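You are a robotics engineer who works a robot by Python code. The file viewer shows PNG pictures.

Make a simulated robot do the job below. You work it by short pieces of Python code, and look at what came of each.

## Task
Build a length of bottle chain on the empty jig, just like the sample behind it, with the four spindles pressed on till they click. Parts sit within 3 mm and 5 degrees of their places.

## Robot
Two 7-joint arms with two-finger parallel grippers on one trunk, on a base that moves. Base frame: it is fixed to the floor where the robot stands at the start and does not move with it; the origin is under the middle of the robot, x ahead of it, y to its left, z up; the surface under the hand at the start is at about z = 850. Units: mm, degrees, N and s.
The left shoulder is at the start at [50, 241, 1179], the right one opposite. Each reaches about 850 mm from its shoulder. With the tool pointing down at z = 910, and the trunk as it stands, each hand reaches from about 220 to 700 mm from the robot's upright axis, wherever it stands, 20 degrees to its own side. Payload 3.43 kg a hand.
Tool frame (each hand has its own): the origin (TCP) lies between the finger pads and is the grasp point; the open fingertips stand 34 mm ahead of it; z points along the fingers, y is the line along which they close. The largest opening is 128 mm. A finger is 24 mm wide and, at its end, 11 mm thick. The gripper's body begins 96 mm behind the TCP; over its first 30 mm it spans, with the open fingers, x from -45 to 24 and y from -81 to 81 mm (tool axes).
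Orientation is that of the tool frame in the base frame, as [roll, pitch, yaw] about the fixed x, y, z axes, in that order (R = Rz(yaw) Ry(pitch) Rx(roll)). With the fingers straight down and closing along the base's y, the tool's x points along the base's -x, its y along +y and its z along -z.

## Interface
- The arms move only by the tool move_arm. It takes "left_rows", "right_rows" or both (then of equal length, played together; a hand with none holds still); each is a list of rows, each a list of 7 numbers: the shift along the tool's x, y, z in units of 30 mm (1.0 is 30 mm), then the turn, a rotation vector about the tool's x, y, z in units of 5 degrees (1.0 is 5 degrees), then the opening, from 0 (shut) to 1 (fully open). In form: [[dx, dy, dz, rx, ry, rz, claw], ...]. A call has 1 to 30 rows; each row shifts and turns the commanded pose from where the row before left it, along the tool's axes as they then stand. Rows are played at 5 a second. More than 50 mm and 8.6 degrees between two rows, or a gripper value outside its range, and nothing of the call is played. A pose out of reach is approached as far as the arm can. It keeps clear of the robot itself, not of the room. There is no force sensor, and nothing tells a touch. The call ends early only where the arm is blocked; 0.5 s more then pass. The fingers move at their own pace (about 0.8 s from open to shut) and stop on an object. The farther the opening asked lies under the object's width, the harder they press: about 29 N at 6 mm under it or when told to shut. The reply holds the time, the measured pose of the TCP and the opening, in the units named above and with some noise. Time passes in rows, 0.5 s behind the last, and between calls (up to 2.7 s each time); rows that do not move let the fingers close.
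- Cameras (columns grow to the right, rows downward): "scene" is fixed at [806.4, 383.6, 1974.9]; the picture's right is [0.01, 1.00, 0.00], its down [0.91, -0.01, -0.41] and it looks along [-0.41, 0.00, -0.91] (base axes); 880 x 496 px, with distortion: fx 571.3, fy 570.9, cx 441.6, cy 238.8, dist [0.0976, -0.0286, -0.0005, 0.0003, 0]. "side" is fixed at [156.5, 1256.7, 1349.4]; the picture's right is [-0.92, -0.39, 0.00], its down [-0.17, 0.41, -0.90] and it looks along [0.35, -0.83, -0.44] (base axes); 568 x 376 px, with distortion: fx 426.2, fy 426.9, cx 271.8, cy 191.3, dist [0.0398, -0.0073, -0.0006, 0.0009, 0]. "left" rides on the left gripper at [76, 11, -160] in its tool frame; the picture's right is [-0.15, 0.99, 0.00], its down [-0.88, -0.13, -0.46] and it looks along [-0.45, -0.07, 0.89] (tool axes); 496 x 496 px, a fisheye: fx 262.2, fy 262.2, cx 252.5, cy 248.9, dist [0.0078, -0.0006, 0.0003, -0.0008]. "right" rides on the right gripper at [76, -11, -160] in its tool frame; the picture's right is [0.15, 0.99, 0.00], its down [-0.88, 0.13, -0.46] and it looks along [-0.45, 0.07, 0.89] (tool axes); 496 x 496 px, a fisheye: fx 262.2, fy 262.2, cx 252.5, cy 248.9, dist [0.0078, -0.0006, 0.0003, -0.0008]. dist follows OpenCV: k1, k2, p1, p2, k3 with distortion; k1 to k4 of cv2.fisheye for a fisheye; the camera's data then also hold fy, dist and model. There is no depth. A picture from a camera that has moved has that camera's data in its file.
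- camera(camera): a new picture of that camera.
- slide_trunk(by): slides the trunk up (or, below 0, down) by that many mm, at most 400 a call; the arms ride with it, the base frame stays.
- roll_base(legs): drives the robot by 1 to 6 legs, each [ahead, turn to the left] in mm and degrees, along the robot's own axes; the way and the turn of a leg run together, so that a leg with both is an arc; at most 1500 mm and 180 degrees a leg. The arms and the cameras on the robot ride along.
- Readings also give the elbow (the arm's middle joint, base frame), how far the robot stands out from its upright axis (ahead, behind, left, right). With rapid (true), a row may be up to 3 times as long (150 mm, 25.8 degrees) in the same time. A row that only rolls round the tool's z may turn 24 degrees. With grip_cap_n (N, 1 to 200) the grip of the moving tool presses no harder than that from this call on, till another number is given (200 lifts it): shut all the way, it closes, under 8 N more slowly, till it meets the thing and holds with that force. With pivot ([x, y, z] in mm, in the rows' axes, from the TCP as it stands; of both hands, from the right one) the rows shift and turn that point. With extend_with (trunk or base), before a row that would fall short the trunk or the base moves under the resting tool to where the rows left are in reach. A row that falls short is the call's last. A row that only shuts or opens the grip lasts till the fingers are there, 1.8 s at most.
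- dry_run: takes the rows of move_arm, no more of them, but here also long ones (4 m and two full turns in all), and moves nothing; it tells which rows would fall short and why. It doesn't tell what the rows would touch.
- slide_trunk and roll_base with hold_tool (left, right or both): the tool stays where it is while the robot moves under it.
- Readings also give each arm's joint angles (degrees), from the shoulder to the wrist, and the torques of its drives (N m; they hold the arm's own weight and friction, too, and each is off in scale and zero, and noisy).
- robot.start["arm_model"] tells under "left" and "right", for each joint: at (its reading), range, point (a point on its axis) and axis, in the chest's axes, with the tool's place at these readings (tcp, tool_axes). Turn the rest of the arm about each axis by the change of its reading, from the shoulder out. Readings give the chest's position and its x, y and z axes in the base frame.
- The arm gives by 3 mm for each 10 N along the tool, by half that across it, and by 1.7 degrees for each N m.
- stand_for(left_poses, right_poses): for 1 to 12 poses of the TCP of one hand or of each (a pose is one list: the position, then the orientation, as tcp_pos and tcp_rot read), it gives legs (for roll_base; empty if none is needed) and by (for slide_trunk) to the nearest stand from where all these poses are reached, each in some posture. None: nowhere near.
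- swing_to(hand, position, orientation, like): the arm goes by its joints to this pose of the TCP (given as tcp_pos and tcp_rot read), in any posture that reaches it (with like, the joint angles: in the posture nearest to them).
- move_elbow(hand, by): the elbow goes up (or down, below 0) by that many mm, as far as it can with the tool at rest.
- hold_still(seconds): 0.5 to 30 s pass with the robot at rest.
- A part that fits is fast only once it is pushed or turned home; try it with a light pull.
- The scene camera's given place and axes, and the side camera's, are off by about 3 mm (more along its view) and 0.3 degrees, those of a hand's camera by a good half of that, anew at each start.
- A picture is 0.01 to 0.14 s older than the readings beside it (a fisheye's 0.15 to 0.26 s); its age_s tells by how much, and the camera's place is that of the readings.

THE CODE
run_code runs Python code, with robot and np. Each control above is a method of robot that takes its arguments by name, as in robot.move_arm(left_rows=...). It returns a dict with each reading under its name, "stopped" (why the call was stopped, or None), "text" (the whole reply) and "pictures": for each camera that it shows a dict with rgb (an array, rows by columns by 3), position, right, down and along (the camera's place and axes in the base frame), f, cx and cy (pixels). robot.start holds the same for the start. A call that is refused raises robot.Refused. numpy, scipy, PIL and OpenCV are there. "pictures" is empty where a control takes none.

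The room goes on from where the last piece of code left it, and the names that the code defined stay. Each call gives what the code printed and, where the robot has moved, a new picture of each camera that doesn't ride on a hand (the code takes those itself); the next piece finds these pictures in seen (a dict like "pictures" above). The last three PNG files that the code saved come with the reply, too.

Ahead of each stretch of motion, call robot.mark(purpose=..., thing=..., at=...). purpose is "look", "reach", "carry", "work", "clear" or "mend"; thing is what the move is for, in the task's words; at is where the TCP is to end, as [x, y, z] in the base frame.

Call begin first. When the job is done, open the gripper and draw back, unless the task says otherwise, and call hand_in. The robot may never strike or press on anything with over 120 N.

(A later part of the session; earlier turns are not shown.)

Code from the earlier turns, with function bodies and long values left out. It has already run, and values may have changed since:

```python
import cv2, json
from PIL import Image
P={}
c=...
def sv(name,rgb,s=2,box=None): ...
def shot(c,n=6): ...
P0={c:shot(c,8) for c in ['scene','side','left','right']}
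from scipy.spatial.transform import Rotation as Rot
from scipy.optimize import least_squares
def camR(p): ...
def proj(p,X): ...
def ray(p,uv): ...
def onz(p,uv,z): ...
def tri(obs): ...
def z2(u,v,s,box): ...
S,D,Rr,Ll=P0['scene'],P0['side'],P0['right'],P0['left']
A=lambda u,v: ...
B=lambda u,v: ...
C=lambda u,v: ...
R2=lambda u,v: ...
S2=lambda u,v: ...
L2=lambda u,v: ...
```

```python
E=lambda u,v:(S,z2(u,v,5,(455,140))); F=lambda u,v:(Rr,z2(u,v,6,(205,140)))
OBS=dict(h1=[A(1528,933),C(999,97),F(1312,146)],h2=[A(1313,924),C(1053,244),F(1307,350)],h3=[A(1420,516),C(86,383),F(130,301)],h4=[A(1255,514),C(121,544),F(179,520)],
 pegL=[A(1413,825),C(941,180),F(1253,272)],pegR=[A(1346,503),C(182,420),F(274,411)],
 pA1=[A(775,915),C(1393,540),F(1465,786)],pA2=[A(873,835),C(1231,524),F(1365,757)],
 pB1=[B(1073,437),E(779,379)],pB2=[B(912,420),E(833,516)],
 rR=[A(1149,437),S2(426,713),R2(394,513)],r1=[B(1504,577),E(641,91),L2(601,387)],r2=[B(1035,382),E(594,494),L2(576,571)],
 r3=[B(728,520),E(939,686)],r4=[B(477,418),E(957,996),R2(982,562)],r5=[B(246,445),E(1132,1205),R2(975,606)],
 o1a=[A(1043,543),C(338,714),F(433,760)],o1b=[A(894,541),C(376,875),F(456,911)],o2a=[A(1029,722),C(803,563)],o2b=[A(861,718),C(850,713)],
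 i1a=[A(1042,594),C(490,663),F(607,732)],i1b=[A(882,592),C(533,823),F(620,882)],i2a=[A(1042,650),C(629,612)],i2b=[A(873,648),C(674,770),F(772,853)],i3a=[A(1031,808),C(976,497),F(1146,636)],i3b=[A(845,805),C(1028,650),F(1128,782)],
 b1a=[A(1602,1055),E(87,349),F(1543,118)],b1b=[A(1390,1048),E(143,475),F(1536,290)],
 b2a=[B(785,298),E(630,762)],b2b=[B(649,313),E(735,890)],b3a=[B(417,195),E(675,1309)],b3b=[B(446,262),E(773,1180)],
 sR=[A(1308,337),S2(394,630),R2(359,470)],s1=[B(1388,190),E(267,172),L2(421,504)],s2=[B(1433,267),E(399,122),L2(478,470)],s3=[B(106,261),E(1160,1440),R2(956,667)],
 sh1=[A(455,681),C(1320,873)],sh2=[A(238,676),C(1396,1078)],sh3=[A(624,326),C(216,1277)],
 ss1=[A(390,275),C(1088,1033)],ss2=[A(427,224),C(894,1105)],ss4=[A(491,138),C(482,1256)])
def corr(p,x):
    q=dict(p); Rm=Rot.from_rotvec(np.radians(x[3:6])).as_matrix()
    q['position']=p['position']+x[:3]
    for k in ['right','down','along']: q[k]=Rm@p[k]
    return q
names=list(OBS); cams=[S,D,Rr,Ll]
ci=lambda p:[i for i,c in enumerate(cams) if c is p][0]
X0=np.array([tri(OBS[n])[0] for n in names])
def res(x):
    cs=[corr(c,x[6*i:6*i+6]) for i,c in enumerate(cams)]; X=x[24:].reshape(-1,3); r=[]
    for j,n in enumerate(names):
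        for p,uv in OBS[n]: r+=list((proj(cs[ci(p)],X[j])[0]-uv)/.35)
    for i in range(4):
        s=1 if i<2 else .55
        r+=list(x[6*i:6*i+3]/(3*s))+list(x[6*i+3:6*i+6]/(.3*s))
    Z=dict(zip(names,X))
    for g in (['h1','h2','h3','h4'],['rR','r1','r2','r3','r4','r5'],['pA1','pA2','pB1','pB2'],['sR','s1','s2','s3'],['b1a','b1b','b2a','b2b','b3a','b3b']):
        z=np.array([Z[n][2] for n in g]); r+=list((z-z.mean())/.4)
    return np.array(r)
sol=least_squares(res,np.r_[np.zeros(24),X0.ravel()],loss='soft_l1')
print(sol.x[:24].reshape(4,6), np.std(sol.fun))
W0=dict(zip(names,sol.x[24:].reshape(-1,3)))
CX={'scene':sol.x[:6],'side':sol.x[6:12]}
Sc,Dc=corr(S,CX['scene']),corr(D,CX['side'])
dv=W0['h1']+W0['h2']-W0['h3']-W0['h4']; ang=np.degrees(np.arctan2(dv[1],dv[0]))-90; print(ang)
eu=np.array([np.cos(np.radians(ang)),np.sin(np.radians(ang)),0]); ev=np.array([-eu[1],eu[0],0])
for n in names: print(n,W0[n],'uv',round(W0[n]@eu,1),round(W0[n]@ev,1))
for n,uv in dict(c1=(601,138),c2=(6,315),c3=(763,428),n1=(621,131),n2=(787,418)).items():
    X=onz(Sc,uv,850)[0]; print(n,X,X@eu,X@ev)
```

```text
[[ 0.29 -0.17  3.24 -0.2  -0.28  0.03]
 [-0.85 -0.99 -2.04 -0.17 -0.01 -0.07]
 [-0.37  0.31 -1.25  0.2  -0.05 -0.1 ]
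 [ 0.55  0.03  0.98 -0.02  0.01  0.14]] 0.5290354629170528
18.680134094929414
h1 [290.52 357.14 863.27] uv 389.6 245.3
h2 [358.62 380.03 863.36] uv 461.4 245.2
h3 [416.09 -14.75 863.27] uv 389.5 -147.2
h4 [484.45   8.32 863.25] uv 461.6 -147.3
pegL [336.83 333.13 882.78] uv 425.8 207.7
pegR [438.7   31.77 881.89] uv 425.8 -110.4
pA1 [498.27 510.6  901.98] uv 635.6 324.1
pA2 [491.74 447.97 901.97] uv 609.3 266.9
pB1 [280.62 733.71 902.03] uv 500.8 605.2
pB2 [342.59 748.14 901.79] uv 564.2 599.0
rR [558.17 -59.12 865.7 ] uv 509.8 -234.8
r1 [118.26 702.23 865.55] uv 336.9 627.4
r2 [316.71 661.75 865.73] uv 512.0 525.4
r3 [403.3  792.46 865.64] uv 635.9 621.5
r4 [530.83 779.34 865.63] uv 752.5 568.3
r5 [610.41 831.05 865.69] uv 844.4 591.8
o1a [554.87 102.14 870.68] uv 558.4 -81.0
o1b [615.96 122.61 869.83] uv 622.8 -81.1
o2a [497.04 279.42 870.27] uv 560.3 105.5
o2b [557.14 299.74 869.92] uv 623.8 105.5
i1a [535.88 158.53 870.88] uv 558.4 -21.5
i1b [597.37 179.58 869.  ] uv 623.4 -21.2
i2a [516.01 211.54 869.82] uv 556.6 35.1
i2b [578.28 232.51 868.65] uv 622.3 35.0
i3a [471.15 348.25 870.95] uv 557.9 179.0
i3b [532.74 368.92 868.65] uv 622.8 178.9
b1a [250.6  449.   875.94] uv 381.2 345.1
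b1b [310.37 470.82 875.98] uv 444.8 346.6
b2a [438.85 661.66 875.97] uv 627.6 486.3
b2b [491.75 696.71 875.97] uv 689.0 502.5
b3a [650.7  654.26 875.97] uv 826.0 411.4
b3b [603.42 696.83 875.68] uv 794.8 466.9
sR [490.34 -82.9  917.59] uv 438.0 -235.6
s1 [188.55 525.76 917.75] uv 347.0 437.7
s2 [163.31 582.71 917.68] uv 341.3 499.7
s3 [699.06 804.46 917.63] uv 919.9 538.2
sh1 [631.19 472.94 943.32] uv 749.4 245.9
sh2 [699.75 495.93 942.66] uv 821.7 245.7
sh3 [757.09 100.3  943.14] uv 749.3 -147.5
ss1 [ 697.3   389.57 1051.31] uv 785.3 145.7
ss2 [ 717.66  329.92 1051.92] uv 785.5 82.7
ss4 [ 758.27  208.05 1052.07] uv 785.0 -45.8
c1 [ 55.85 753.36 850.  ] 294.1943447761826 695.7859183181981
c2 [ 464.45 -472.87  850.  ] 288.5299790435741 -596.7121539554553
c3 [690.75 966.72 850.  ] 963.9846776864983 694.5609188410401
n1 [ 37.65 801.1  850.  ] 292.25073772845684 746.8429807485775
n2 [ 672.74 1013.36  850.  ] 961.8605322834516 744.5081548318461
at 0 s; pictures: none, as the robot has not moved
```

```python
def UV(u,v,z): return eu*u+ev*v+np.array([0,0,z])
def pose(X,yaw): return list(map(float,X))+[180.,0.,float((yaw+360)%360-180)]
def sf(L=None,Rp=None):
    k={}
    if L: k['left_poses']=L
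    if Rp: k['right_poses']=Rp
    try:
        r=robot.stand_for(**k); return r['text']
    except robot.Refused as e: return 'REF '+str(e)
print(sf([pose(UV(920,538,910),40)]))
print(sf([pose(UV(844,592,886),40)]))
print(sf([pose(UV(844,592,886),40),pose(UV(426,80,920),-71)]))
print(sf([pose(UV(810,439,886),-11)]))
print(sf([pose(UV(752,568,886),40)]))
print(sf([pose(UV(636,621,886),40)]))
sv('a.png',D['rgb'],4,(380,0,568,376))
sv('b.png',Ll['rgb'],4,(0,90,400,330))
sv('c.png',S['rgb'],4,(80,20,400,260))
```

```text
legs: [[0.0, 28.1], [1275.0, 0.0], [0.0, -28.1]]
by: 0.0
legs: [[0.0, -80.5], [-456.2, 0.0], [0.0, 20.5]]
by: 0.0
legs: [[0.0, -80.5], [-456.2, 0.0], [0.0, 20.5]]
by: 0.0
legs: [[0.0, -80.5], [-456.2, 0.0], [0.0, 20.5]]
by: 0.0
legs: [[0.0, -78.7], [-382.4, 0.0], [0.0, 48.7]]
by: 0.0
legs: [[0.0, -90.0], [-225.0, 0.0], [0.0, 90.0]]
by: 0.0
at 0 s; pictures: scene, side, a.png, b.png, c.png
```

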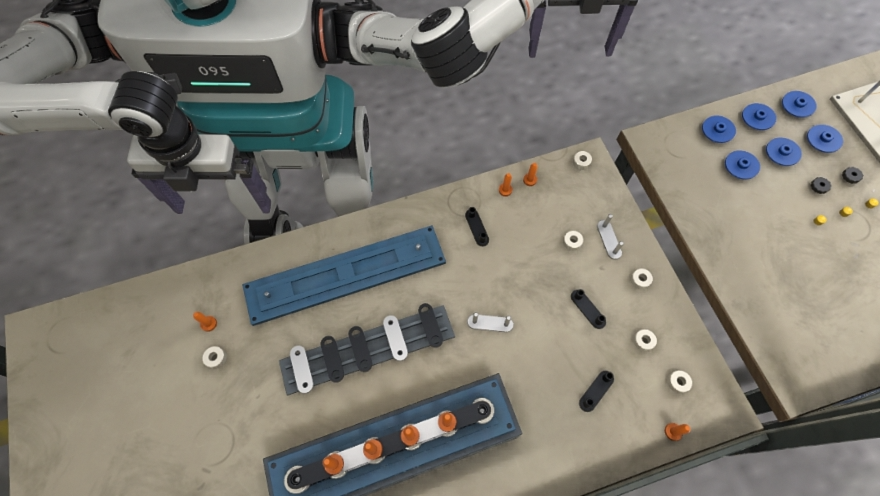

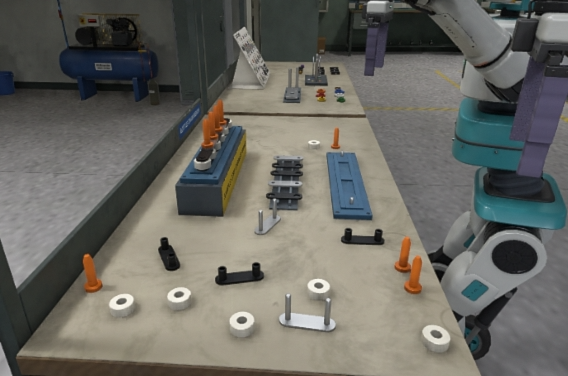

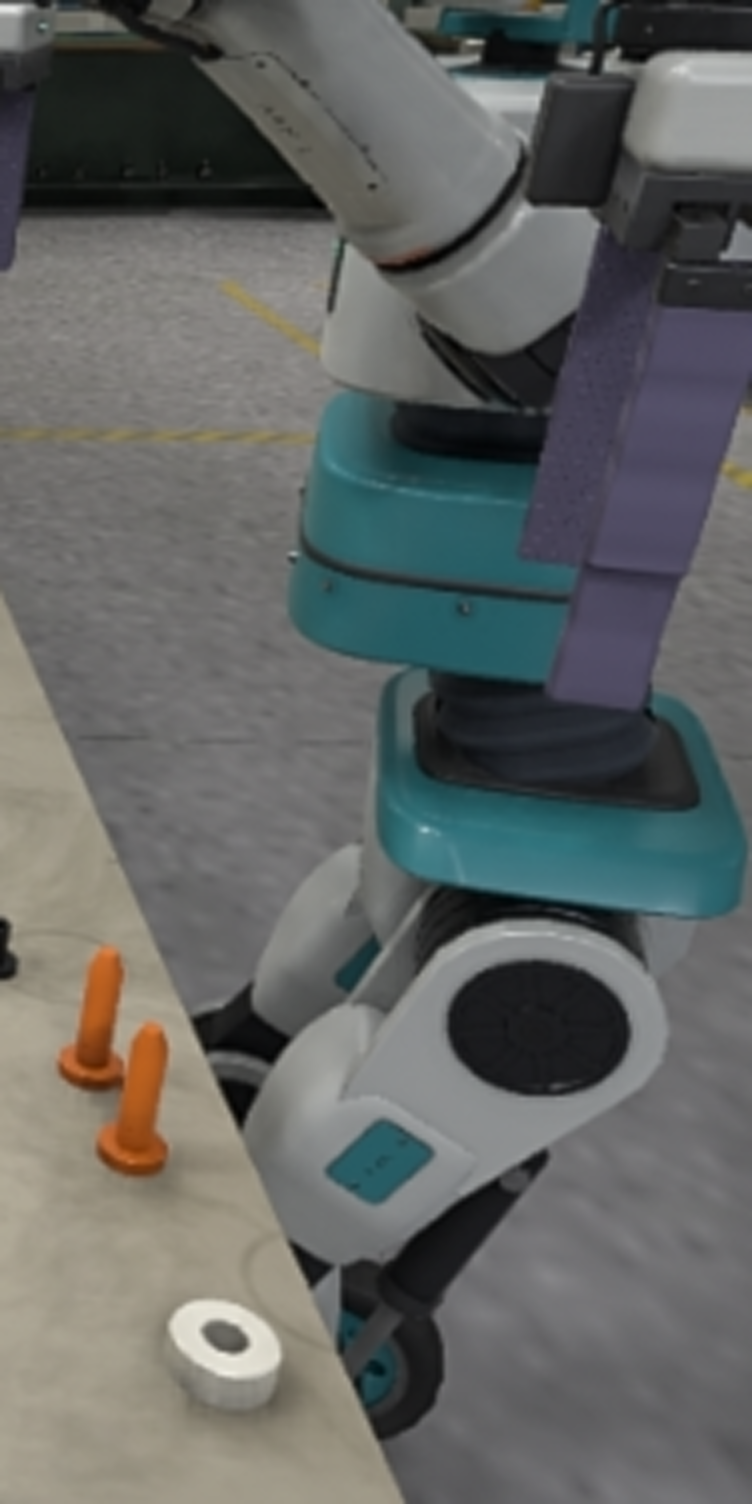

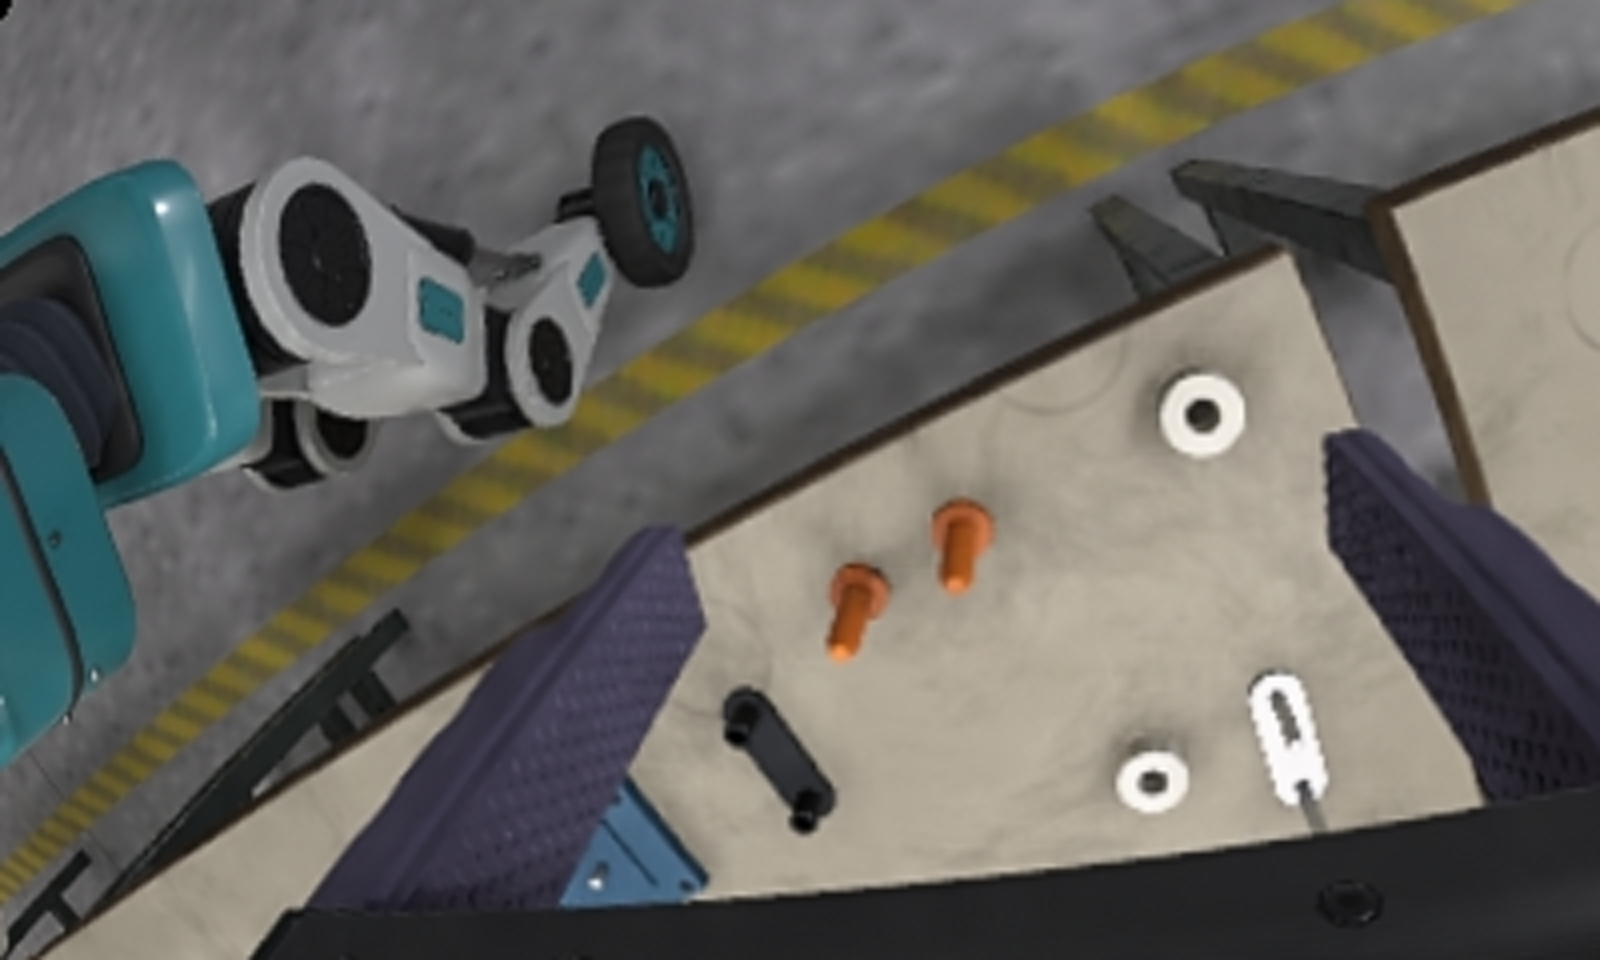

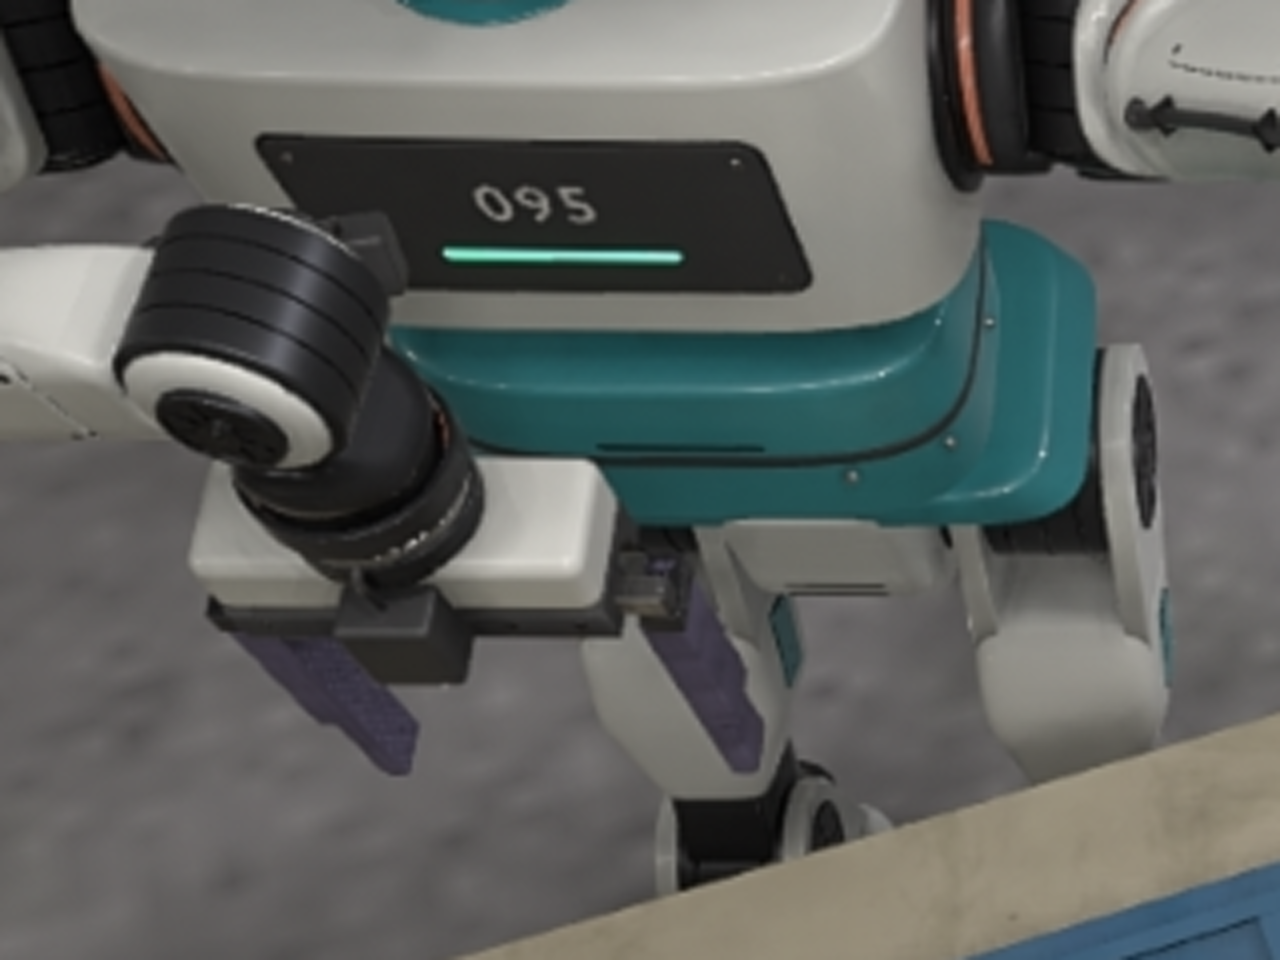

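```python
rs=[robot.camera(camera='left') for i in range(12)]
print(rs[0].keys())
for k in ['left_tcp_pos','left_tcp_rot','left_opening','robot x, y, heading','left_joint angles','left_joint torques','chest position']:
    a=np.array([r[k] for r in rs]); print(k,a.mean(0),a.std(0))
print([r['time_s'] for r in rs])
def TR(r,h): return np.array(r[h+'_tcp_pos'],float),Rot.from_euler('xyz',r[h+'_tcp_rot'],degrees=True).as_matrix()
for r in rs[:4]:
    t,Rm=TR(r,'left'); p=r['pictures']['left']
    print((p['position']-t)@Rm, np.round(np.array([p['right'],p['down'],p['along']])@Rm,4).ravel().tolist())
a=lambda u,v:(Dc,z2(u,v,4,(380,0))); b=lambda u,v:(Ll,z2(u,v,4,(0,90))); c=lambda u,v:(Sc,z2(u,v,4,(80,20)))
for n,o in dict(screw_side=[a(464,608),c(990,322)],screw_corner=[a(329,586),c(951,442),b(94,676)],screw_front=[a(294,558),c(852,477),b(68,719)],hipaxis=[a(538,1026),c(1146,448),b(322,254)],patch=[a(380,1162),c(1166,636),b(441,310)],hipcorner=[a(422,832),c(1040,470),b(211,443)]).items(): print(n,*tri(o))
for n,uv in dict(wheel=(655,195),knee=(548,364)).items():
    d=ray(Ll,b(*uv)[1])[0]
    for y in (200,250,300): print(n,Ll['position']+d*(y-Ll['position'][1])/d[1])
for n,uv in dict(leg1=(1105,205),leg2=(1190,170),leg3=(395,615)).items():
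    X=onz(Ll,b(*uv)[1],0)[0]; print(n,X@eu,X@ev)
sv('a.png',Ll['rgb'],6,(70,200,200,330))
sv('b.png',Ll['rgb'],6,(310,180,450,310))
sv('c.png',D['rgb'],6,(490,0,568,190))
```

```text
dict_keys(['stopped', 'text', 'taken', 'pictures'])
Traceback (most recent call last):
  File "code6", line 5, in <module>
    a=np.array([r[k] for r in rs]); print(k,a.mean(0),a.std(0))
                ~^^^
KeyError: 'left_tcp_pos'
at 0 s; pictures: none, as the robot has not moved
```

```python
print(rs[0]['text'],rs[0]['taken'])
for r in rs[:6]:
    p=r['pictures']['left']; print(p['position'].tolist(),p['right'].tolist(),p['along'].tolist(),p['age_s'])
def TR(r,h): return np.array(r[h+'_tcp_pos'],float),Rot.from_euler('xyz',r[h+'_tcp_rot'],degrees=True).as_matrix()
for h in ['left','right']:
    t,Rm=TR(robot.start,h); p=P0[h]
    print((p['position']-t)@Rm, np.round(np.array([p['right'],p['down'],p['along']])@Rm,4).ravel().tolist())
a=lambda u,v:(Dc,z2(u,v,4,(380,0))); b=lambda u,v:(Ll,z2(u,v,4,(0,90))); c=lambda u,v:(Sc,z2(u,v,4,(80,20)))
for n,o in dict(screw_side=[a(464,608),c(990,322)],screw_corner=[a(329,586),c(951,442),b(94,676)],screw_front=[a(294,558),c(852,477),b(68,719)],hipaxis=[a(538,1026),c(1146,448),b(322,254)],patch=[a(380,1162),c(1166,636),b(441,310)],hipcorner=[a(422,832),c(1040,470),b(211,443)]).items(): print(n,*tri(o))
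for n,uv in dict(wheel=(655,195),knee=(548,364)).items():
    d=ray(Ll,b(*uv)[1])[0]
    for y in (200,250,300): print(n,Ll['position']+d*(y-Ll['position'][1])/d[1])
for n,uv in dict(leg1=(1105,205),leg2=(1190,170),leg3=(395,615)).items():
    X=onz(Ll,b(*uv)[1],0)[0]; print(n,X@eu,X@ev)
sv('a.png',Ll['rgb'],6,(70,200,200,330))
sv('b.png',Ll['rgb'],6,(310,180,450,310))
sv('c.png',D['rgb'],6,(490,0,568,190))
```

```text
taken 
[-16.1, 633.2, 1330.3] [0.1471, 0.9891, -0.0006] [0.4498, -0.0673, -0.8906] 0.195
[-16.1, 633.2, 1330.3] [0.1471, 0.9891, -0.0006] [0.4498, -0.0673, -0.8906] 0.195
[-16.1, 633.2, 1330.3] [0.1471, 0.9891, -0.0006] [0.4498, -0.0673, -0.8906] 0.195
[-16.1, 633.2, 1330.3] [0.1471, 0.9891, -0.0006] [0.4498, -0.0673, -0.8906] 0.195
[-16.1, 633.2, 1330.3] [0.1471, 0.9891, -0.0006] [0.4498, -0.0673, -0.8906] 0.195
[-16.1, 633.2, 1330.3] [0.1471, 0.9891, -0.0006] [0.4498, -0.0673, -0.8906] 0.195
[  73.     11.03 -159.23] [-0.1488, 0.9888, 0.0009, -0.8816, -0.1322, -0.4534, -0.4481, -0.0681, 0.8914]
[  74.6   -12.22 -161.32] [0.1472, 0.9891, 0.0001, -0.8805, 0.1311, -0.4555, -0.4505, 0.0669, 0.8902]
screw_side [ 38.85 141.68 976.91] [array([-0.1,  0.1]), array([-0. , -0.2])]
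screw_corner [113.91 126.08 976.37] [array([-0.2, -0.3]), array([-0.2, -0.2]), array([ 0.4, -0.3])]
screw_front [135.92  77.74 976.05] [array([-0.1, -0.1]), array([0.1, 0.1]), array([-0.1, -0.1])]
hipaxis [-52.47 188.37 728.62] [array([ 0.1, -0.1]), array([-0.3, -0.2]), array([0.4, 0.1])]
patch [ 13.32 189.47 600.41] [array([0. , 0.3]), array([-0. , -0.2]), array([-0.1,  0.2])]
hipcorner [ 32.78 141.24 829.18] [array([-0.5, -1.5]), array([-0.6,  0.1]), array([ 1.4, -1.5])]
wheel [-35.43 200.    69.09]
wheel [-33.19 250.   214.66]
wheel [-30.96 300.   360.23]
knee [ 92.31 200.   462.02]
knee [ 79.79 250.   562.24]
knee [ 67.28 300.   662.45]
leg1 310.6957008279363 670.9602592450532
leg2 315.57515632105367 786.4370328434371
leg3 309.6098472376183 -560.4677002125081
at 0 s; pictures: a.png, b.png, c.png
```

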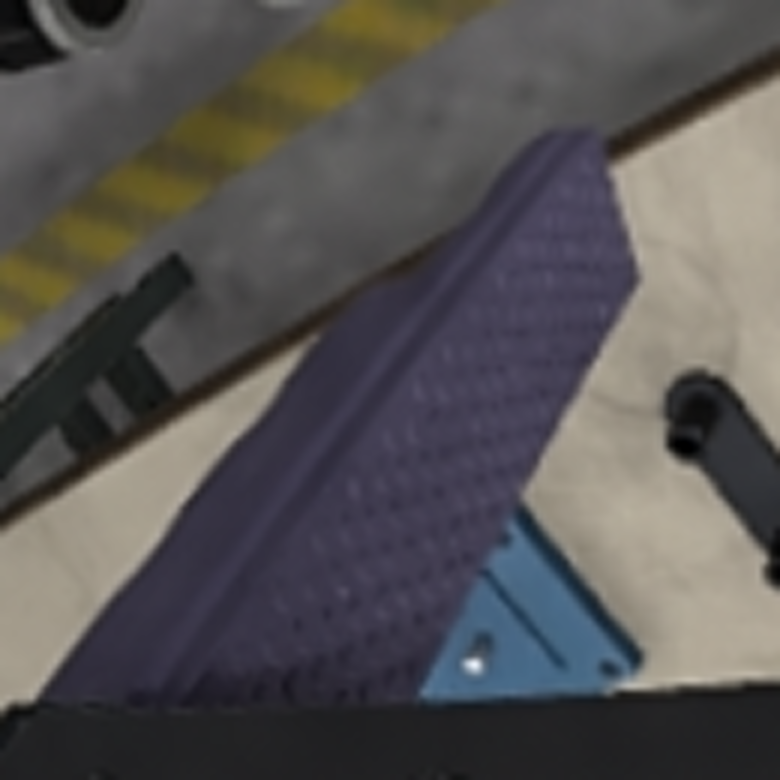

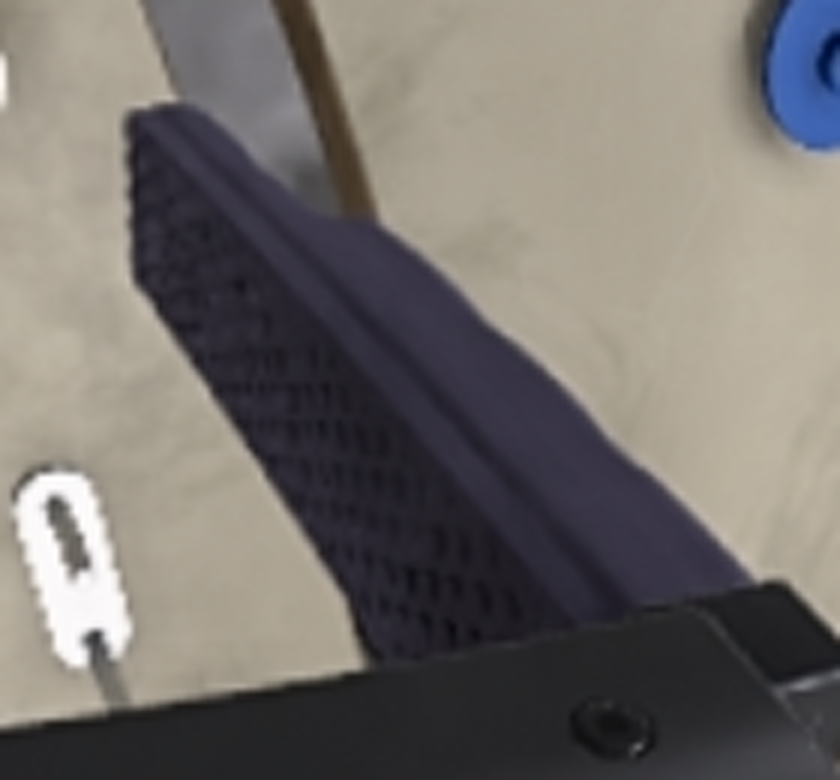

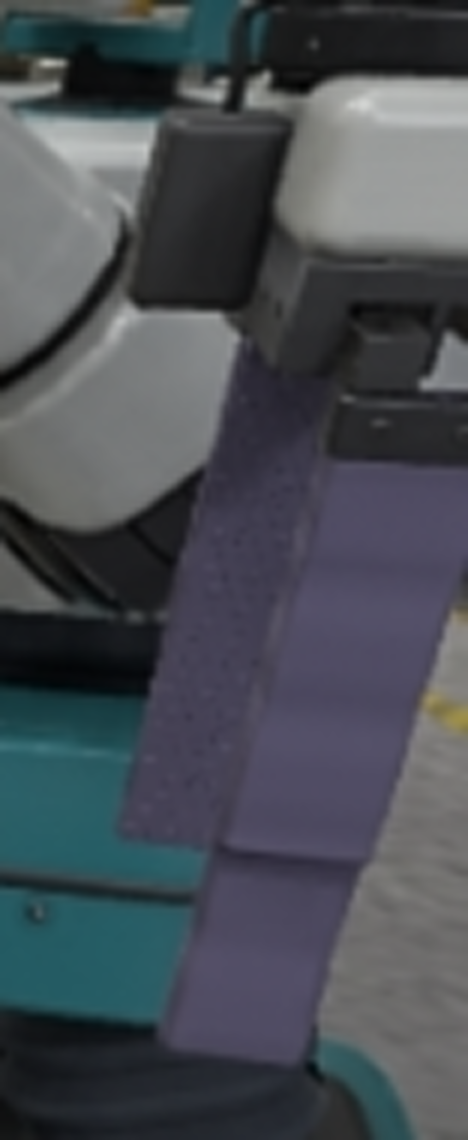

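```python
def draw(p,curves,box,s,name=None,cols=None,gamma=1.0):
    x0,y0,x1,y1=box
    rgb=p['rgb'][max(y0,0):y1,max(x0,0):x1]; x0=max(x0,0); y0=max(y0,0)
    im=cv2.resize(np.ascontiguousarray(rgb),None,fx=s,fy=s,interpolation=cv2.INTER_CUBIC)
    if gamma!=1: im=(255*(im/255.)**gamma).astype(np.uint8)
    im=np.ascontiguousarray(im)
    for i,cv in enumerate(curves):
        uv=(proj(p,cv)-[x0,y0]+.5)*s-.5
        col=(cols[i] if cols else (0,255,0))
        if len(uv)==1: cv2.circle(im,tuple((uv[0]*16).astype(int).tolist()),32,col,-1,cv2.LINE_AA,4)
        else: cv2.polylines(im,[(uv*16).astype(np.int32)],False,col,1,cv2.LINE_AA,4)
    if name: Image.fromarray(im).save(name)
    return im
def fing(op):
    return [np.array([[12,s*op/2,-40],[12,s*op/2,0],[12,s*op/2,34],[-12,s*op/2,34],[-12,s*op/2,0],[-12,s*op/2,-40]],float) for s in (1,-1)]
ims=[]
for h,sg in (('left',1),('right',-1)):
    t,Rm=TR(robot.start,h); p=P0[h]
    pt=dict(p); pt['position']=(p['position']-t)@Rm
    for k in ['right','down','along']: pt[k]=p[k]@Rm
    sh=pt['position']-np.array([76,11*sg,-160])
    ims.append(draw(pt,fing(128)+[f+sh for f in fing(128)],(120,180,380,300),6,cols=[(0,255,0)]*2+[(255,0,0)]*2,gamma=.7))
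Image.fromarray(np.vstack(ims)).save('a.png')
```

```text
at 0 s; pictures: a.png
```

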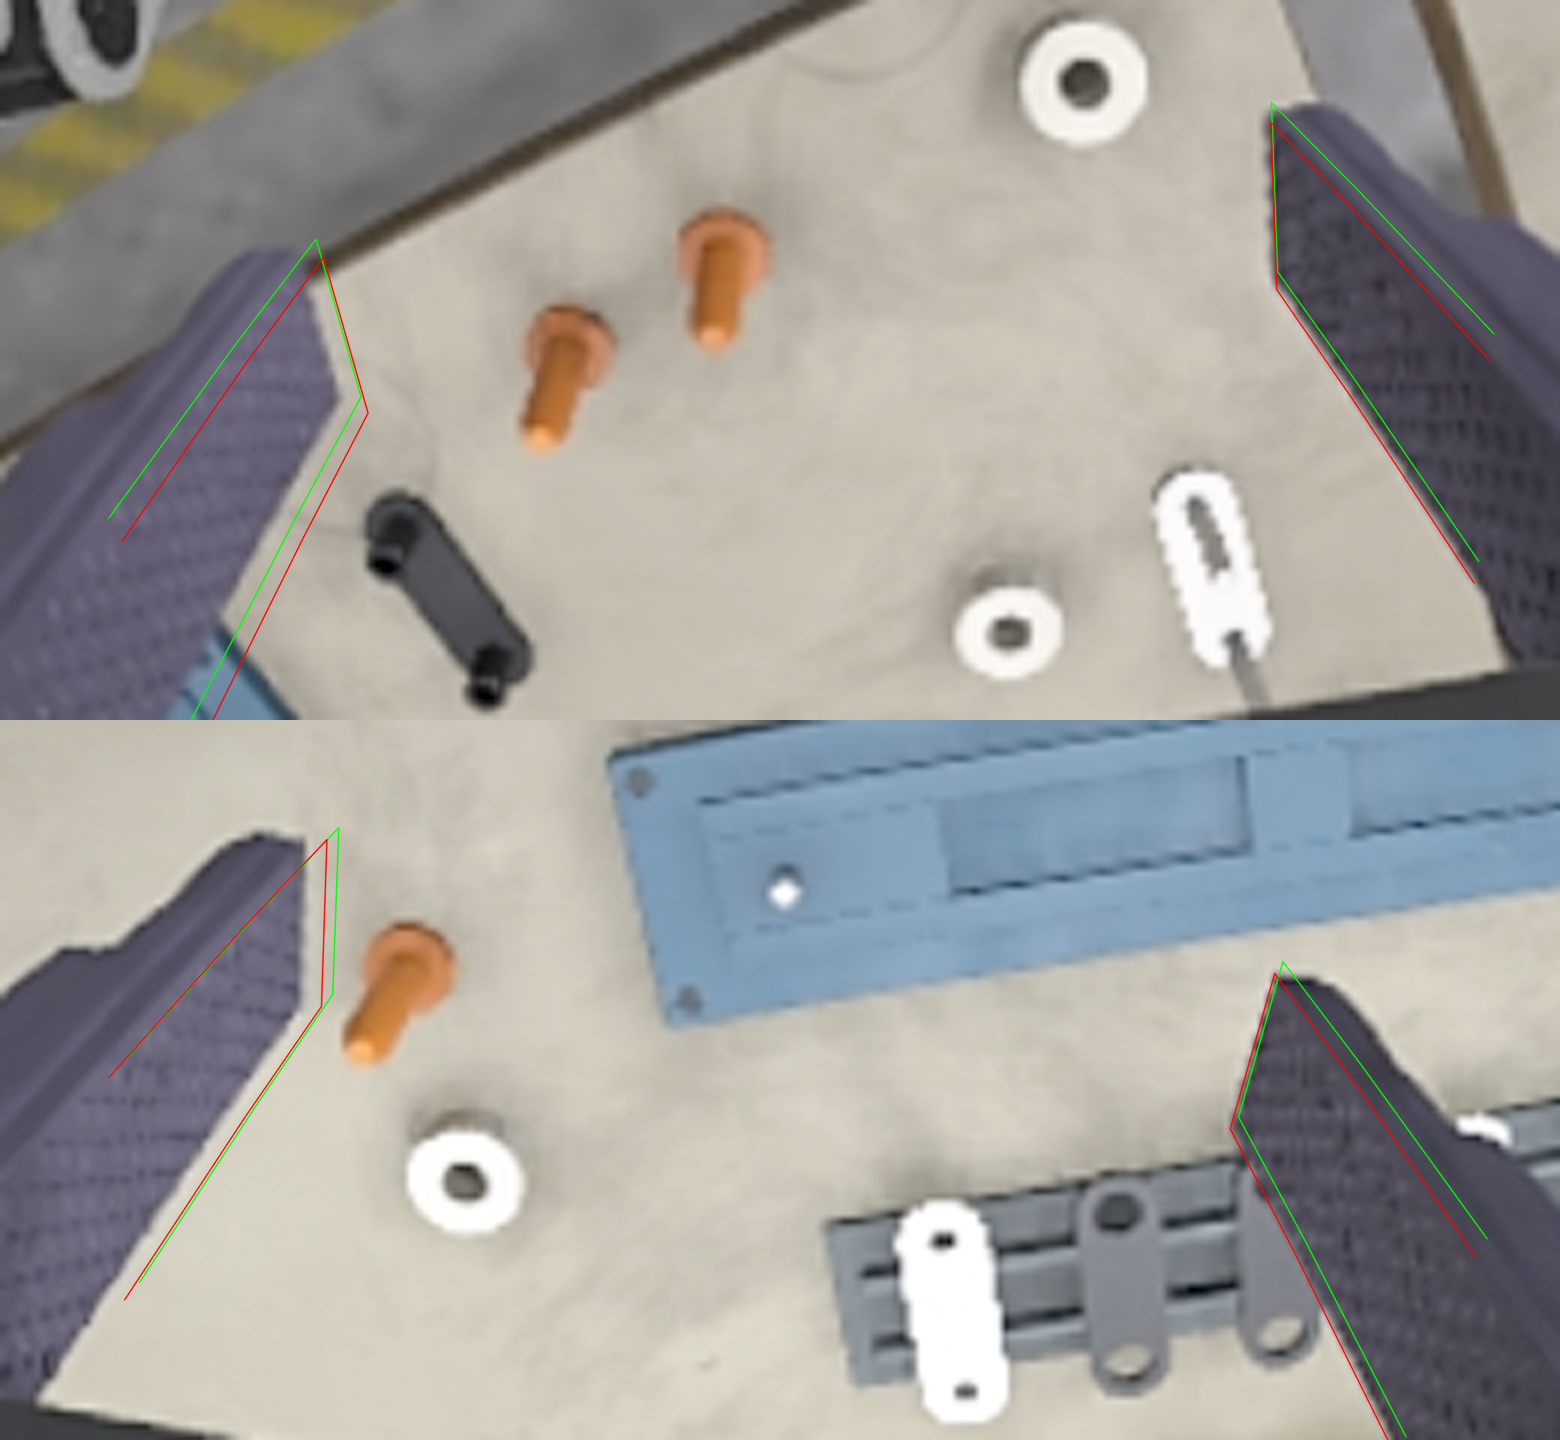

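```python
AM=robot.start['arm_model']
def fk(h,q,full=False):
    m=AM[h]; Rm=np.eye(3); t=np.zeros(3); pts=[]; axs=[]
    for i in range(7):
        ax=np.array(m['axis'][i]); ax/=np.linalg.norm(ax); p=np.array(m['point'][i])
        pts.append(Rm@p+t); axs.append(Rm@ax)
        Ri=Rot.from_rotvec(ax*np.radians(q[i]-m['at'][i])).as_matrix()
        t=Rm@(p-Ri@p)+t; Rm=Rm@Ri
    T=Rm@np.array(m['tcp'])+t; RR=Rm@np.array(m['tool_axes']).T
    return (T,RR,np.array(pts),np.array(axs)) if full else (T,RR)
def Rdown(alpha):  # alpha: direction of the tool's x in the table frame
    return Rot.from_euler('xyz',[180,0,alpha+ang],degrees=True).as_matrix()
def ik(h,T,Rm,q0,it=60):
    lo,hi=np.array(AM[h]['range']).T; q=np.array(q0,float)
    for k in range(it):
        t,r,pts,axs=fk(h,q,True)
        e=np.r_[(T-t)/200,Rot.from_matrix(Rm@r.T).as_rotvec()]
        if np.linalg.norm(e)<1e-3: break
        J=np.vstack([np.cross(axs,t-pts).T/200,axs.T])
        dq=J.T@np.linalg.solve(J@J.T+.003*np.eye(6),e); dq*=min(1,.35/np.abs(dq).max())
        q=np.clip(q+np.degrees(dq),lo+1,hi-1)
    return q,np.linalg.norm(e)*200,pts[3]
def chest(u,v,hd,z=1179.7):
    return UV(u,v,z),Rot.from_euler('z',hd+ang,degrees=True).as_matrix()
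q=np.array(AM['left']['at']); 
for j4 in (2,10,20,30,144):
    q[3]=j4; t,r,pts,axs=fk('left',q,True); print(j4,np.linalg.norm(pts[5]-pts[1]))
tg=[('pA',622,295,885,65),('j23',426,-15,898,90),('pB',532,602,885,174),('j45',426,112,898,90),('b2',658,494,885,195),('j34',426,48.6,902,90),('b3',810,439,885,119),('j56',426,175.6,902,90),('j12',426,-78,902,90),
    ('r2',512,525,887,150),('j6',426,207.4,910,90),('j6h',426,207.4,980,90),('r3',636,621,887,150),('r4',752,568,887,150),('r5',844,592,887,150),('i1',590,-21,901,180),('i2',590,35,901,180),('i3',590,179,901,180),('o2',592,105,901,180),('o1',590,-81,901,180),('s3',920,538,895,150),('s3h',920,538,940,150)]
for st in [(73,450,-78.7),(95,470,-78.7),(95,450,-90),(110,480,-65)]:
    c0,Rc=chest(*st); sh=c0+Rc@np.array([50,241,0]); print(st,'shoulder',sh@eu,sh@ev)
    for n,u,v,z,al in tg:
        T=Rc.T@(UV(u,v,z)-c0); Rm=Rc.T@Rdown(al)
        q0=np.array([90,30,70,80,-90,-80,0.]); q,e,el=ik('left',T,Rm,q0)
        print('  ',n,q.round(0),round(e,1),round(np.linalg.norm(UV(u,v,z+236)-sh)))
```

```text
2 610.5799334147703
10 611.1476023820026
20 607.6723389340254
30 599.5736009792003
144 226.8337209568744
(73, 450, -78.7) shoulder 319.12543992185965 448.1922878351162
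   pA [  74.   -7.   90.  119.  -75.  -96. -147.] 0.0 344
   j23 [  51.  -22.   34.   85.  -47. -114.  -43.] 33.5 478
   pB [  85.   49.  106.  135.  -79.  -84. -112.] 0.1 269
   j45 [  40.  -22.   34.  119.  -60. -114.  -67.] 143.0 356
   b2 [ 84.  28. 101. 118. -82. -85. -54.] 0.2 347
   j34 [  45.  -22.   34.  103.  -54. -114.  -55.] 99.6 416
   b3 [  81.   38.   98.   80.  -83.  -87. -100.] 0.0 494
   j56 [  38.  -22.   35.  133.  -69. -114.  -81.] 175.7 296
   j12 [  64.  -22.   45.   64.  -52. -107.  -37.] 13.4 539
   r2 [  82.   28.  108.  143.  -75.  -89. -127.] 22.2 215
   j6 [  39.  -22.   36.  140.  -76. -114.  -89.] 185.2 266
   j6h [  56.  -22.   37.  139.  -96. -114. -101.] 182.7 266
   r3 [  85.   51.  103.  114.  -84.  -83. -118.] 0.2 365
   r4 [ 84.  49. 101.  92. -86. -84. -93.] 0.1 453
   r5 [ 84.  64. 103.  61. -91. -82. -76.] 0.0 547
   i1 [ 82. -12.  84.  62. -81. -90.  29.] 0.2 543
   i2 [ 81. -17.  85.  79. -82. -91.  17.] 0.0 496
   i3 [ 81. -20.  89. 110. -82. -91. -11.] 0.0 384
   o2 [ 81. -20.  87.  95. -82. -91.   3.] 0.0 441
   o1 [ 84.  -1.  84.  33. -81. -88.  46.] 0.0 596
   s3 [ 72.  78. 115.  17. -96. -84. -47.] 0.2 609
   s3h [ 90.  77.  92.  21. -92. -89. -49.] 0.1 608
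(95, 470, -78.7) shoulder 341.12543992185965 468.19228783511613
   pA [  74.  -13.   89.  121.  -76.  -95. -144.] 0.0 335
   j23 [  51.  -22.   30.   80.  -43. -114.  -37.] 28.3 493
   pB [  84.   45.  108.  141.  -77.  -85. -115.] 0.1 240
   j45 [  39.  -22.   29.  116.  -58. -114.  -61.] 150.0 369
   b2 [ 84.  22. 101. 124. -80. -86. -53.] 0.0 323
   j34 [  45.  -22.   30.   99.  -51. -114.  -49.] 100.3 430
   b3 [  81.   32.   97.   86.  -82.  -87. -101.] 0.0 473
   j56 [  36.  -22.   28.  131.  -69. -114.  -74.] 191.8 307
   j12 [  66.  -22.   45.   57.  -51. -105.  -31.] 15.5 554
   r2 [  81.   21.  109.  143.  -72.  -90. -126.] 58.5 189
   j6 [  36.  -22.   27.  138.  -76. -114.  -83.] 208.1 276
   j6h [  53.  -22.   28.  137.  -98. -114.  -95.] 218.6 277
   r3 [  84.   47.  103.  121.  -82.  -84. -120.] 0.2 337
   r4 [ 84.  43. 101.  99. -85. -85. -95.] 0.1 427
   r5 [ 84.  58. 101.  71. -89. -83. -80.] 0.0 521
   i1 [ 82. -13.  84.  59. -81. -90.  33.] 0.0 551
   i2 [ 81. -19.  84.  77. -81. -91.  21.] 0.1 501
   i3 [ 79. -22.  86. 110. -80. -93.  -6.] 19.3 384
   o2 [ 80. -22.  84.  95. -81. -92.   8.] 8.5 443
   o1 [ 84.   1.  83.  25. -81. -88.  53.] 0.1 604
   s3 [ 81.  65. 102.  41. -91. -85. -58.] 0.0 585
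   s3h [ 90.  65.  91.  43. -91. -89. -59.] 0.0 583
(95, 450, -90) shoulder 336.00000000000006 400.0
   pA [  75.    6.   96.  127.  -75.  -95. -158.] 0.2 310
   j23 [  52.  -22.   46.   99.  -56. -114.  -52.] 35.7 427
   pB [  89.   73.  104.  131.  -81.  -80. -121.] 0.0 288
   j45 [  43.  -22.   46.  130.  -66. -114.  -75.] 127.3 305
   b2 [ 86.  48. 103. 120. -83. -83. -63.] 0.1 341
   j34 [  47.  -22.   46.  115.  -62. -114.  -64.] 91.7 365
   b3 [  83.   53.  102.   84.  -86.  -84. -109.] 0.0 479
   j56 [  42.  -22.   48.  143.  -72. -114.  -88.] 146.6 245
   j12 [  64.  -22.   57.   82.  -63. -106.  -47.] 21.2 488
   r2 [  84.   55.  109.  143.  -76.  -84. -141.] 11.8 223
   j6 [  45.  -22.   53.  143.  -75. -114.  -96.] 128.4 215
   j6h [  62.  -22.   50.  143.  -97. -114. -107.] 105.7 216
   r3 [  90.   72.  101.  111.  -86.  -80. -124.] 0.0 377
   r4 [ 88.  67. 101.  92. -89. -81. -99.] 0.0 452
   r5 [ 91.  81. 102.  61. -96. -79. -82.] 0.0 546
   i1 [ 82.  -8.  87.  80. -82. -90.  19.] 0.0 494
   i2 [ 82. -11.  88.  94. -82. -90.   8.] 0.1 447
   i3 [ 82. -10.  93. 120. -82. -90. -20.] 0.1 339
   o2 [ 82. -12.  90. 108. -82. -90.  -6.] 0.1 393
   o1 [ 83.  -2.  86.  61. -82. -89.  31.] 0.0 546
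   s3 [  93.   90.  107.   28. -108.  -81.  -57.] 0.0 602
   s3h [ 97.  89.  85.  30. -92. -89. -58.] 0.1 600
(110, 480, -65) shoulder 349.55108976286766 536.535611727676
   pA [  50.  -22.   56.  113.  -60. -114. -121.] 23.7 369
   j23 [  57.  -22.    6.   55.  -18. -112.  -16.] 2.0 559
   pB [  82.   11.  107.  143.  -73.  -89. -102.] 39.5 203
   j45 [  36.  -22.    8.   99.  -41. -114.  -41.] 133.3 434
   b2 [ 82.  -5.  97. 125. -79. -88. -41.] 0.0 317
   j34 [  45.  -22.    7.   80.  -28. -114.  -27.] 67.8 496
   b3 [ 80.  10.  92.  86. -81. -89. -92.] 0.1 474
   j56 [  31.  -22.    8.  116.  -57. -114.  -59.] 200.5 371
   j12 [ 86. -18.  30.   3. -31. -85.  -7.] 7.2 621
   r2 [  80.  -18.  104.  143.  -70.  -92. -104.] 81.4 172
   j6 [  30.  -22.    7.  123.  -68. -114.  -69.] 236.5 340
   j6h [  48.  -22.    7.  122.  -99. -114.  -86.] 313.3 340
   r3 [  82.   18.  101.  128.  -79.  -89. -112.] 0.0 304
   r4 [ 82.  18.  97. 104. -82. -88. -87.] 0.0 408
   r5 [ 82.  33.  96.  78. -84. -87. -76.] 0.0 501
   i1 [ 84. -11.  77.  19. -77. -88.  57.] 0.1 609
   i2 [ 74. -22.  63.  56. -66. -97.  38.] 27.1 558
   i3 [  51.  -22.   42.   98.  -55. -114.   17.] 50.8 433
   o2 [  56.  -22.   40.   79.  -49. -113.   31.] 5.1 497
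   o1 [ 86.  -5.  80.   3. -80. -83.  67.] 45.1 664
   s3 [ 82.  41.  94.  49. -85. -87. -55.] 0.1 573
   s3h [ 88.  41.  89.  50. -87. -91. -55.] 0.1 570
at 0 s; pictures: none, as the robot has not moved
```

```python
def swivel(h,q):
    t,r,pts,axs=fk(h,q,True); s,e,w=pts[1],pts[3],pts[5]
    n=(w-s)/np.linalg.norm(w-s); up=np.array([0,0,1.])-n*n[2]; up/=np.linalg.norm(up); lf=np.cross(up,n)*(1 if h=='left' else -1)
    return np.degrees(np.arctan2((e-s)@lf,(e-s)@up))
rng=np.random.default_rng(0)
def scan(h,T,Rm,N=14):
    lo,hi=np.array(AM[h]['range']).T; out=[]
    for j3 in np.linspace(-130,130,N):
        q0=np.array([110,40,j3,80,0,0,0.]); 
        # wrist first
        Wp=T-Rm[:,2]*236
        def f(x): 
            qq=q0.copy(); qq[[0,1,3]]=x; return fk(h,qq,True)[2][5]-Wp
        s=least_squares(f,q0[[0,1,3]],bounds=(lo[[0,1,3]],hi[[0,1,3]]),max_nfev=25)
        if np.linalg.norm(s.fun)>2: continue
        q0[[0,1,3]]=s.x
        for sg in (1,-1):
            def g(x):
                qq=q0.copy(); qq[4:]=x; return (fk(h,qq)[1]-Rm).ravel()
            s=least_squares(g,[j3*-0.9*sg*(-1) if False else 0,80*sg,0],bounds=(lo[4:],hi[4:]),max_nfev=25)
            if np.linalg.norm(s.fun)<.01:
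                qq=q0.copy(); qq[4:]=s.x; out.append((round(swivel(h,qq)),qq.round(0)))
    return out
import time; t0=time.time()
c0,Rc=chest(85,450,-78.7)
for n,u,v,z,al in [tg[i] for i in (0,1,2,7,10,14,20)]:
    T=Rc.T@(UV(u,v,z)-c0); Rm=Rc.T@Rdown(al); print(n)
    for o in scan('left',T,Rm,8): print('   ',*o)
print(time.time()-t0, swivel('left',AM['left']['at']), swivel('right',AM['right']['at']))
```

```text
pA
    106 [ 133.  118. -130.  121. -107.   99.  152.]
    106 [ 133.  118. -130.  121.   73.  -99.  -28.]
    79 [ 78. 109. -93. 121. -94.  76. 156.]
    79 [ 78. 109. -93. 121.  86. -76. -24.]
    56 [ 26. 115. -56. 121. -83.  55. 156.]
    56 [ 26. 115. -56. 121.  97. -55. -24.]
    -98 [ 78.  -9.  93. 121. 103.  92.  32.]
    -98 [  78.   -9.   93.  121.  -77.  -92. -148.]
    -27 [133.  14. 130. 121.  61.  31.  41.]
    -27 [133.  14. 130. 121.  61.  31.  41.]
j23
    58 [ 110.   35. -130.   86.  -70.   64. -151.]
    58 [ 110.   35. -130.   86.  110.  -64.   29.]
    88 [  86.   42.  -93.   86.  -92.   85. -148.]
    88 [ 86.  42. -93.  86.  88. -85.  32.]
    117 [  62.   37.  -56.   86. -114.  104. -152.]
    117 [  62.   37.  -56.   86.   66. -104.   28.]
pB
    -62 [-57. 128. -93. 137.  94.  59.  61.]
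    -62 [ -57.  128.  -93.  137.  -86.  -59. -119.]
    -69 [112.  52.  93. 137.  96.  66.  62.]
    -69 [ 112.   52.   93.  137.  -84.  -66. -118.]
j56
    74 [ 117.   66. -130.  131.  -91.   72. -131.]
    74 [ 117.   66. -130.  131.   89.  -72.   49.]
    88 [  84.   71.  -93.  131.  -97.   85. -132.]
    88 [ 84.  71. -93. 131.  83. -85.  48.]
    101 [  51.   68.  -56.  131. -102.   97. -134.]
    101 [ 51.  68. -56. 131.  78. -97.  46.]
j6
    78 [ 119.   73. -130.  137.  -93.   76. -130.]
    78 [ 119.   73. -130.  137.   87.  -76.   50.]
    88 [  85.   77.  -93.  137.  -96.   86. -131.]
    88 [ 85.  77. -93. 137.  84. -86.  49.]
    98 [  51.   74.  -56.  137. -100.   95. -132.]
    98 [ 51.  74. -56. 137.  80. -95.  48.]
r5
    130 [ 133.  129.  -93.   65. -128.  105.  160.]
    130 [ 133.  129.  -93.   65.   52. -105.  -20.]
    -45 [133.  65.  93.  65.  53.  62. 108.]
    -45 [ 133.   65.   93.   65. -127.  -62.  -72.]
s3
    35 [ 37. 100. -93.  32. -37.  72. 151.]
    35 [ 37. 100. -93.  32. 143. -72. -29.]
    -140 [ 38.  69.  93.  32. 139.  98. 131.]
    -140 [ 38.  69.  93.  32. -41. -98. -49.]
1.5928807258605957 -68.76841636662681 78.06705934575807
at 0 s; pictures: none, as the robot has not moved
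```

```python
LOG=[]
def toUV(X): X=np.array(X,float); return np.stack([X@eu,X@ev,X[...,2]],-1)
def brief(r,h='left'):
    t,Rm=TR(r,h); xa=Rm[:,0]
    print(h,'t',r['time_s'],'uvz',toUV(t),'alpha %.2f'%(np.degrees(np.arctan2(xa@ev,xa@eu))),'zaxis',np.degrees(toUV(Rm[:,2])[:2]),'open',r[h+'_opening'],'q',r[h+'_joint angles'],'stopped',r['stopped'])
robot.mark(purpose='reach',thing='stand beside the table for the pin links and far parts',at=UV(699,484,1171).tolist())
r=robot.roll_base(legs=[[0,-96.6],[-477.3,32.3]]); last=r
print(r['text'])
b_=r['robot x, y, heading']; print(toUV([b_[0],b_[1],0]),b_[2]-ang); brief(r); brief(r,'right')
```

```text
time_s: 7.0
left_tcp_pos: [476.5, 707.8, 1171.7]
left_tcp_rot: [179.9, 0.0, 118.1]
left_opening: 127.9
left_joint angles: [130.4, 26.5, 58.2, 94.2, -126.4, -96.5, -133.1]
left_joint torques: [4.59, -7.16, -5.43, -3.71, -0.09, 0.16, 0.1]
left_elbow: [366.0, 432.3, 1361.6]
right_tcp_pos: [99.3, 149.0, 1160.5]
right_tcp_rot: [180.0, 0.0, 118.3]
right_opening: 128.1
right_joint angles: [118.0, 7.9, -82.5, 86.8, -62.4, 101.8, -96.3]
right_joint torques: [12.19, 2.36, 5.52, -2.39, 0.12, 0.19, -0.1]
right_elbow: [-179.9, 56.2, 1325.9]
trunk travel left (down, up): [-350.0, 51.0]
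robot x, y, heading: [-98.7, 466.0, -61.7]
stands out: [418.0, 280.0, 703.0, 321.0]
chest position: [-97.6, 464.6, 1179.1]
chest axes: [[0.4721, -0.8815, -0.0008], [0.8815, 0.4721, 0.0002], [0.0002, -0.0008, 1.0]]
[ 55.75 473.06   0.  ] -80.38013409492942
left t 7.0 uvz [ 678.1  517.9 1171.7] alpha 99.42 zaxis [0.1  0.02] open 127.9 q [130.4, 26.5, 58.2, 94.2, -126.4, -96.5, -133.1] stopped None
right t 7.0 uvz [ 141.79  109.35 1160.5 ] alpha 99.62 zaxis [0. 0.] open 128.1 q [118.0, 7.9, -82.5, 86.8, -62.4, 101.8, -96.3] stopped None
at 7 s; pictures: scene, side
```

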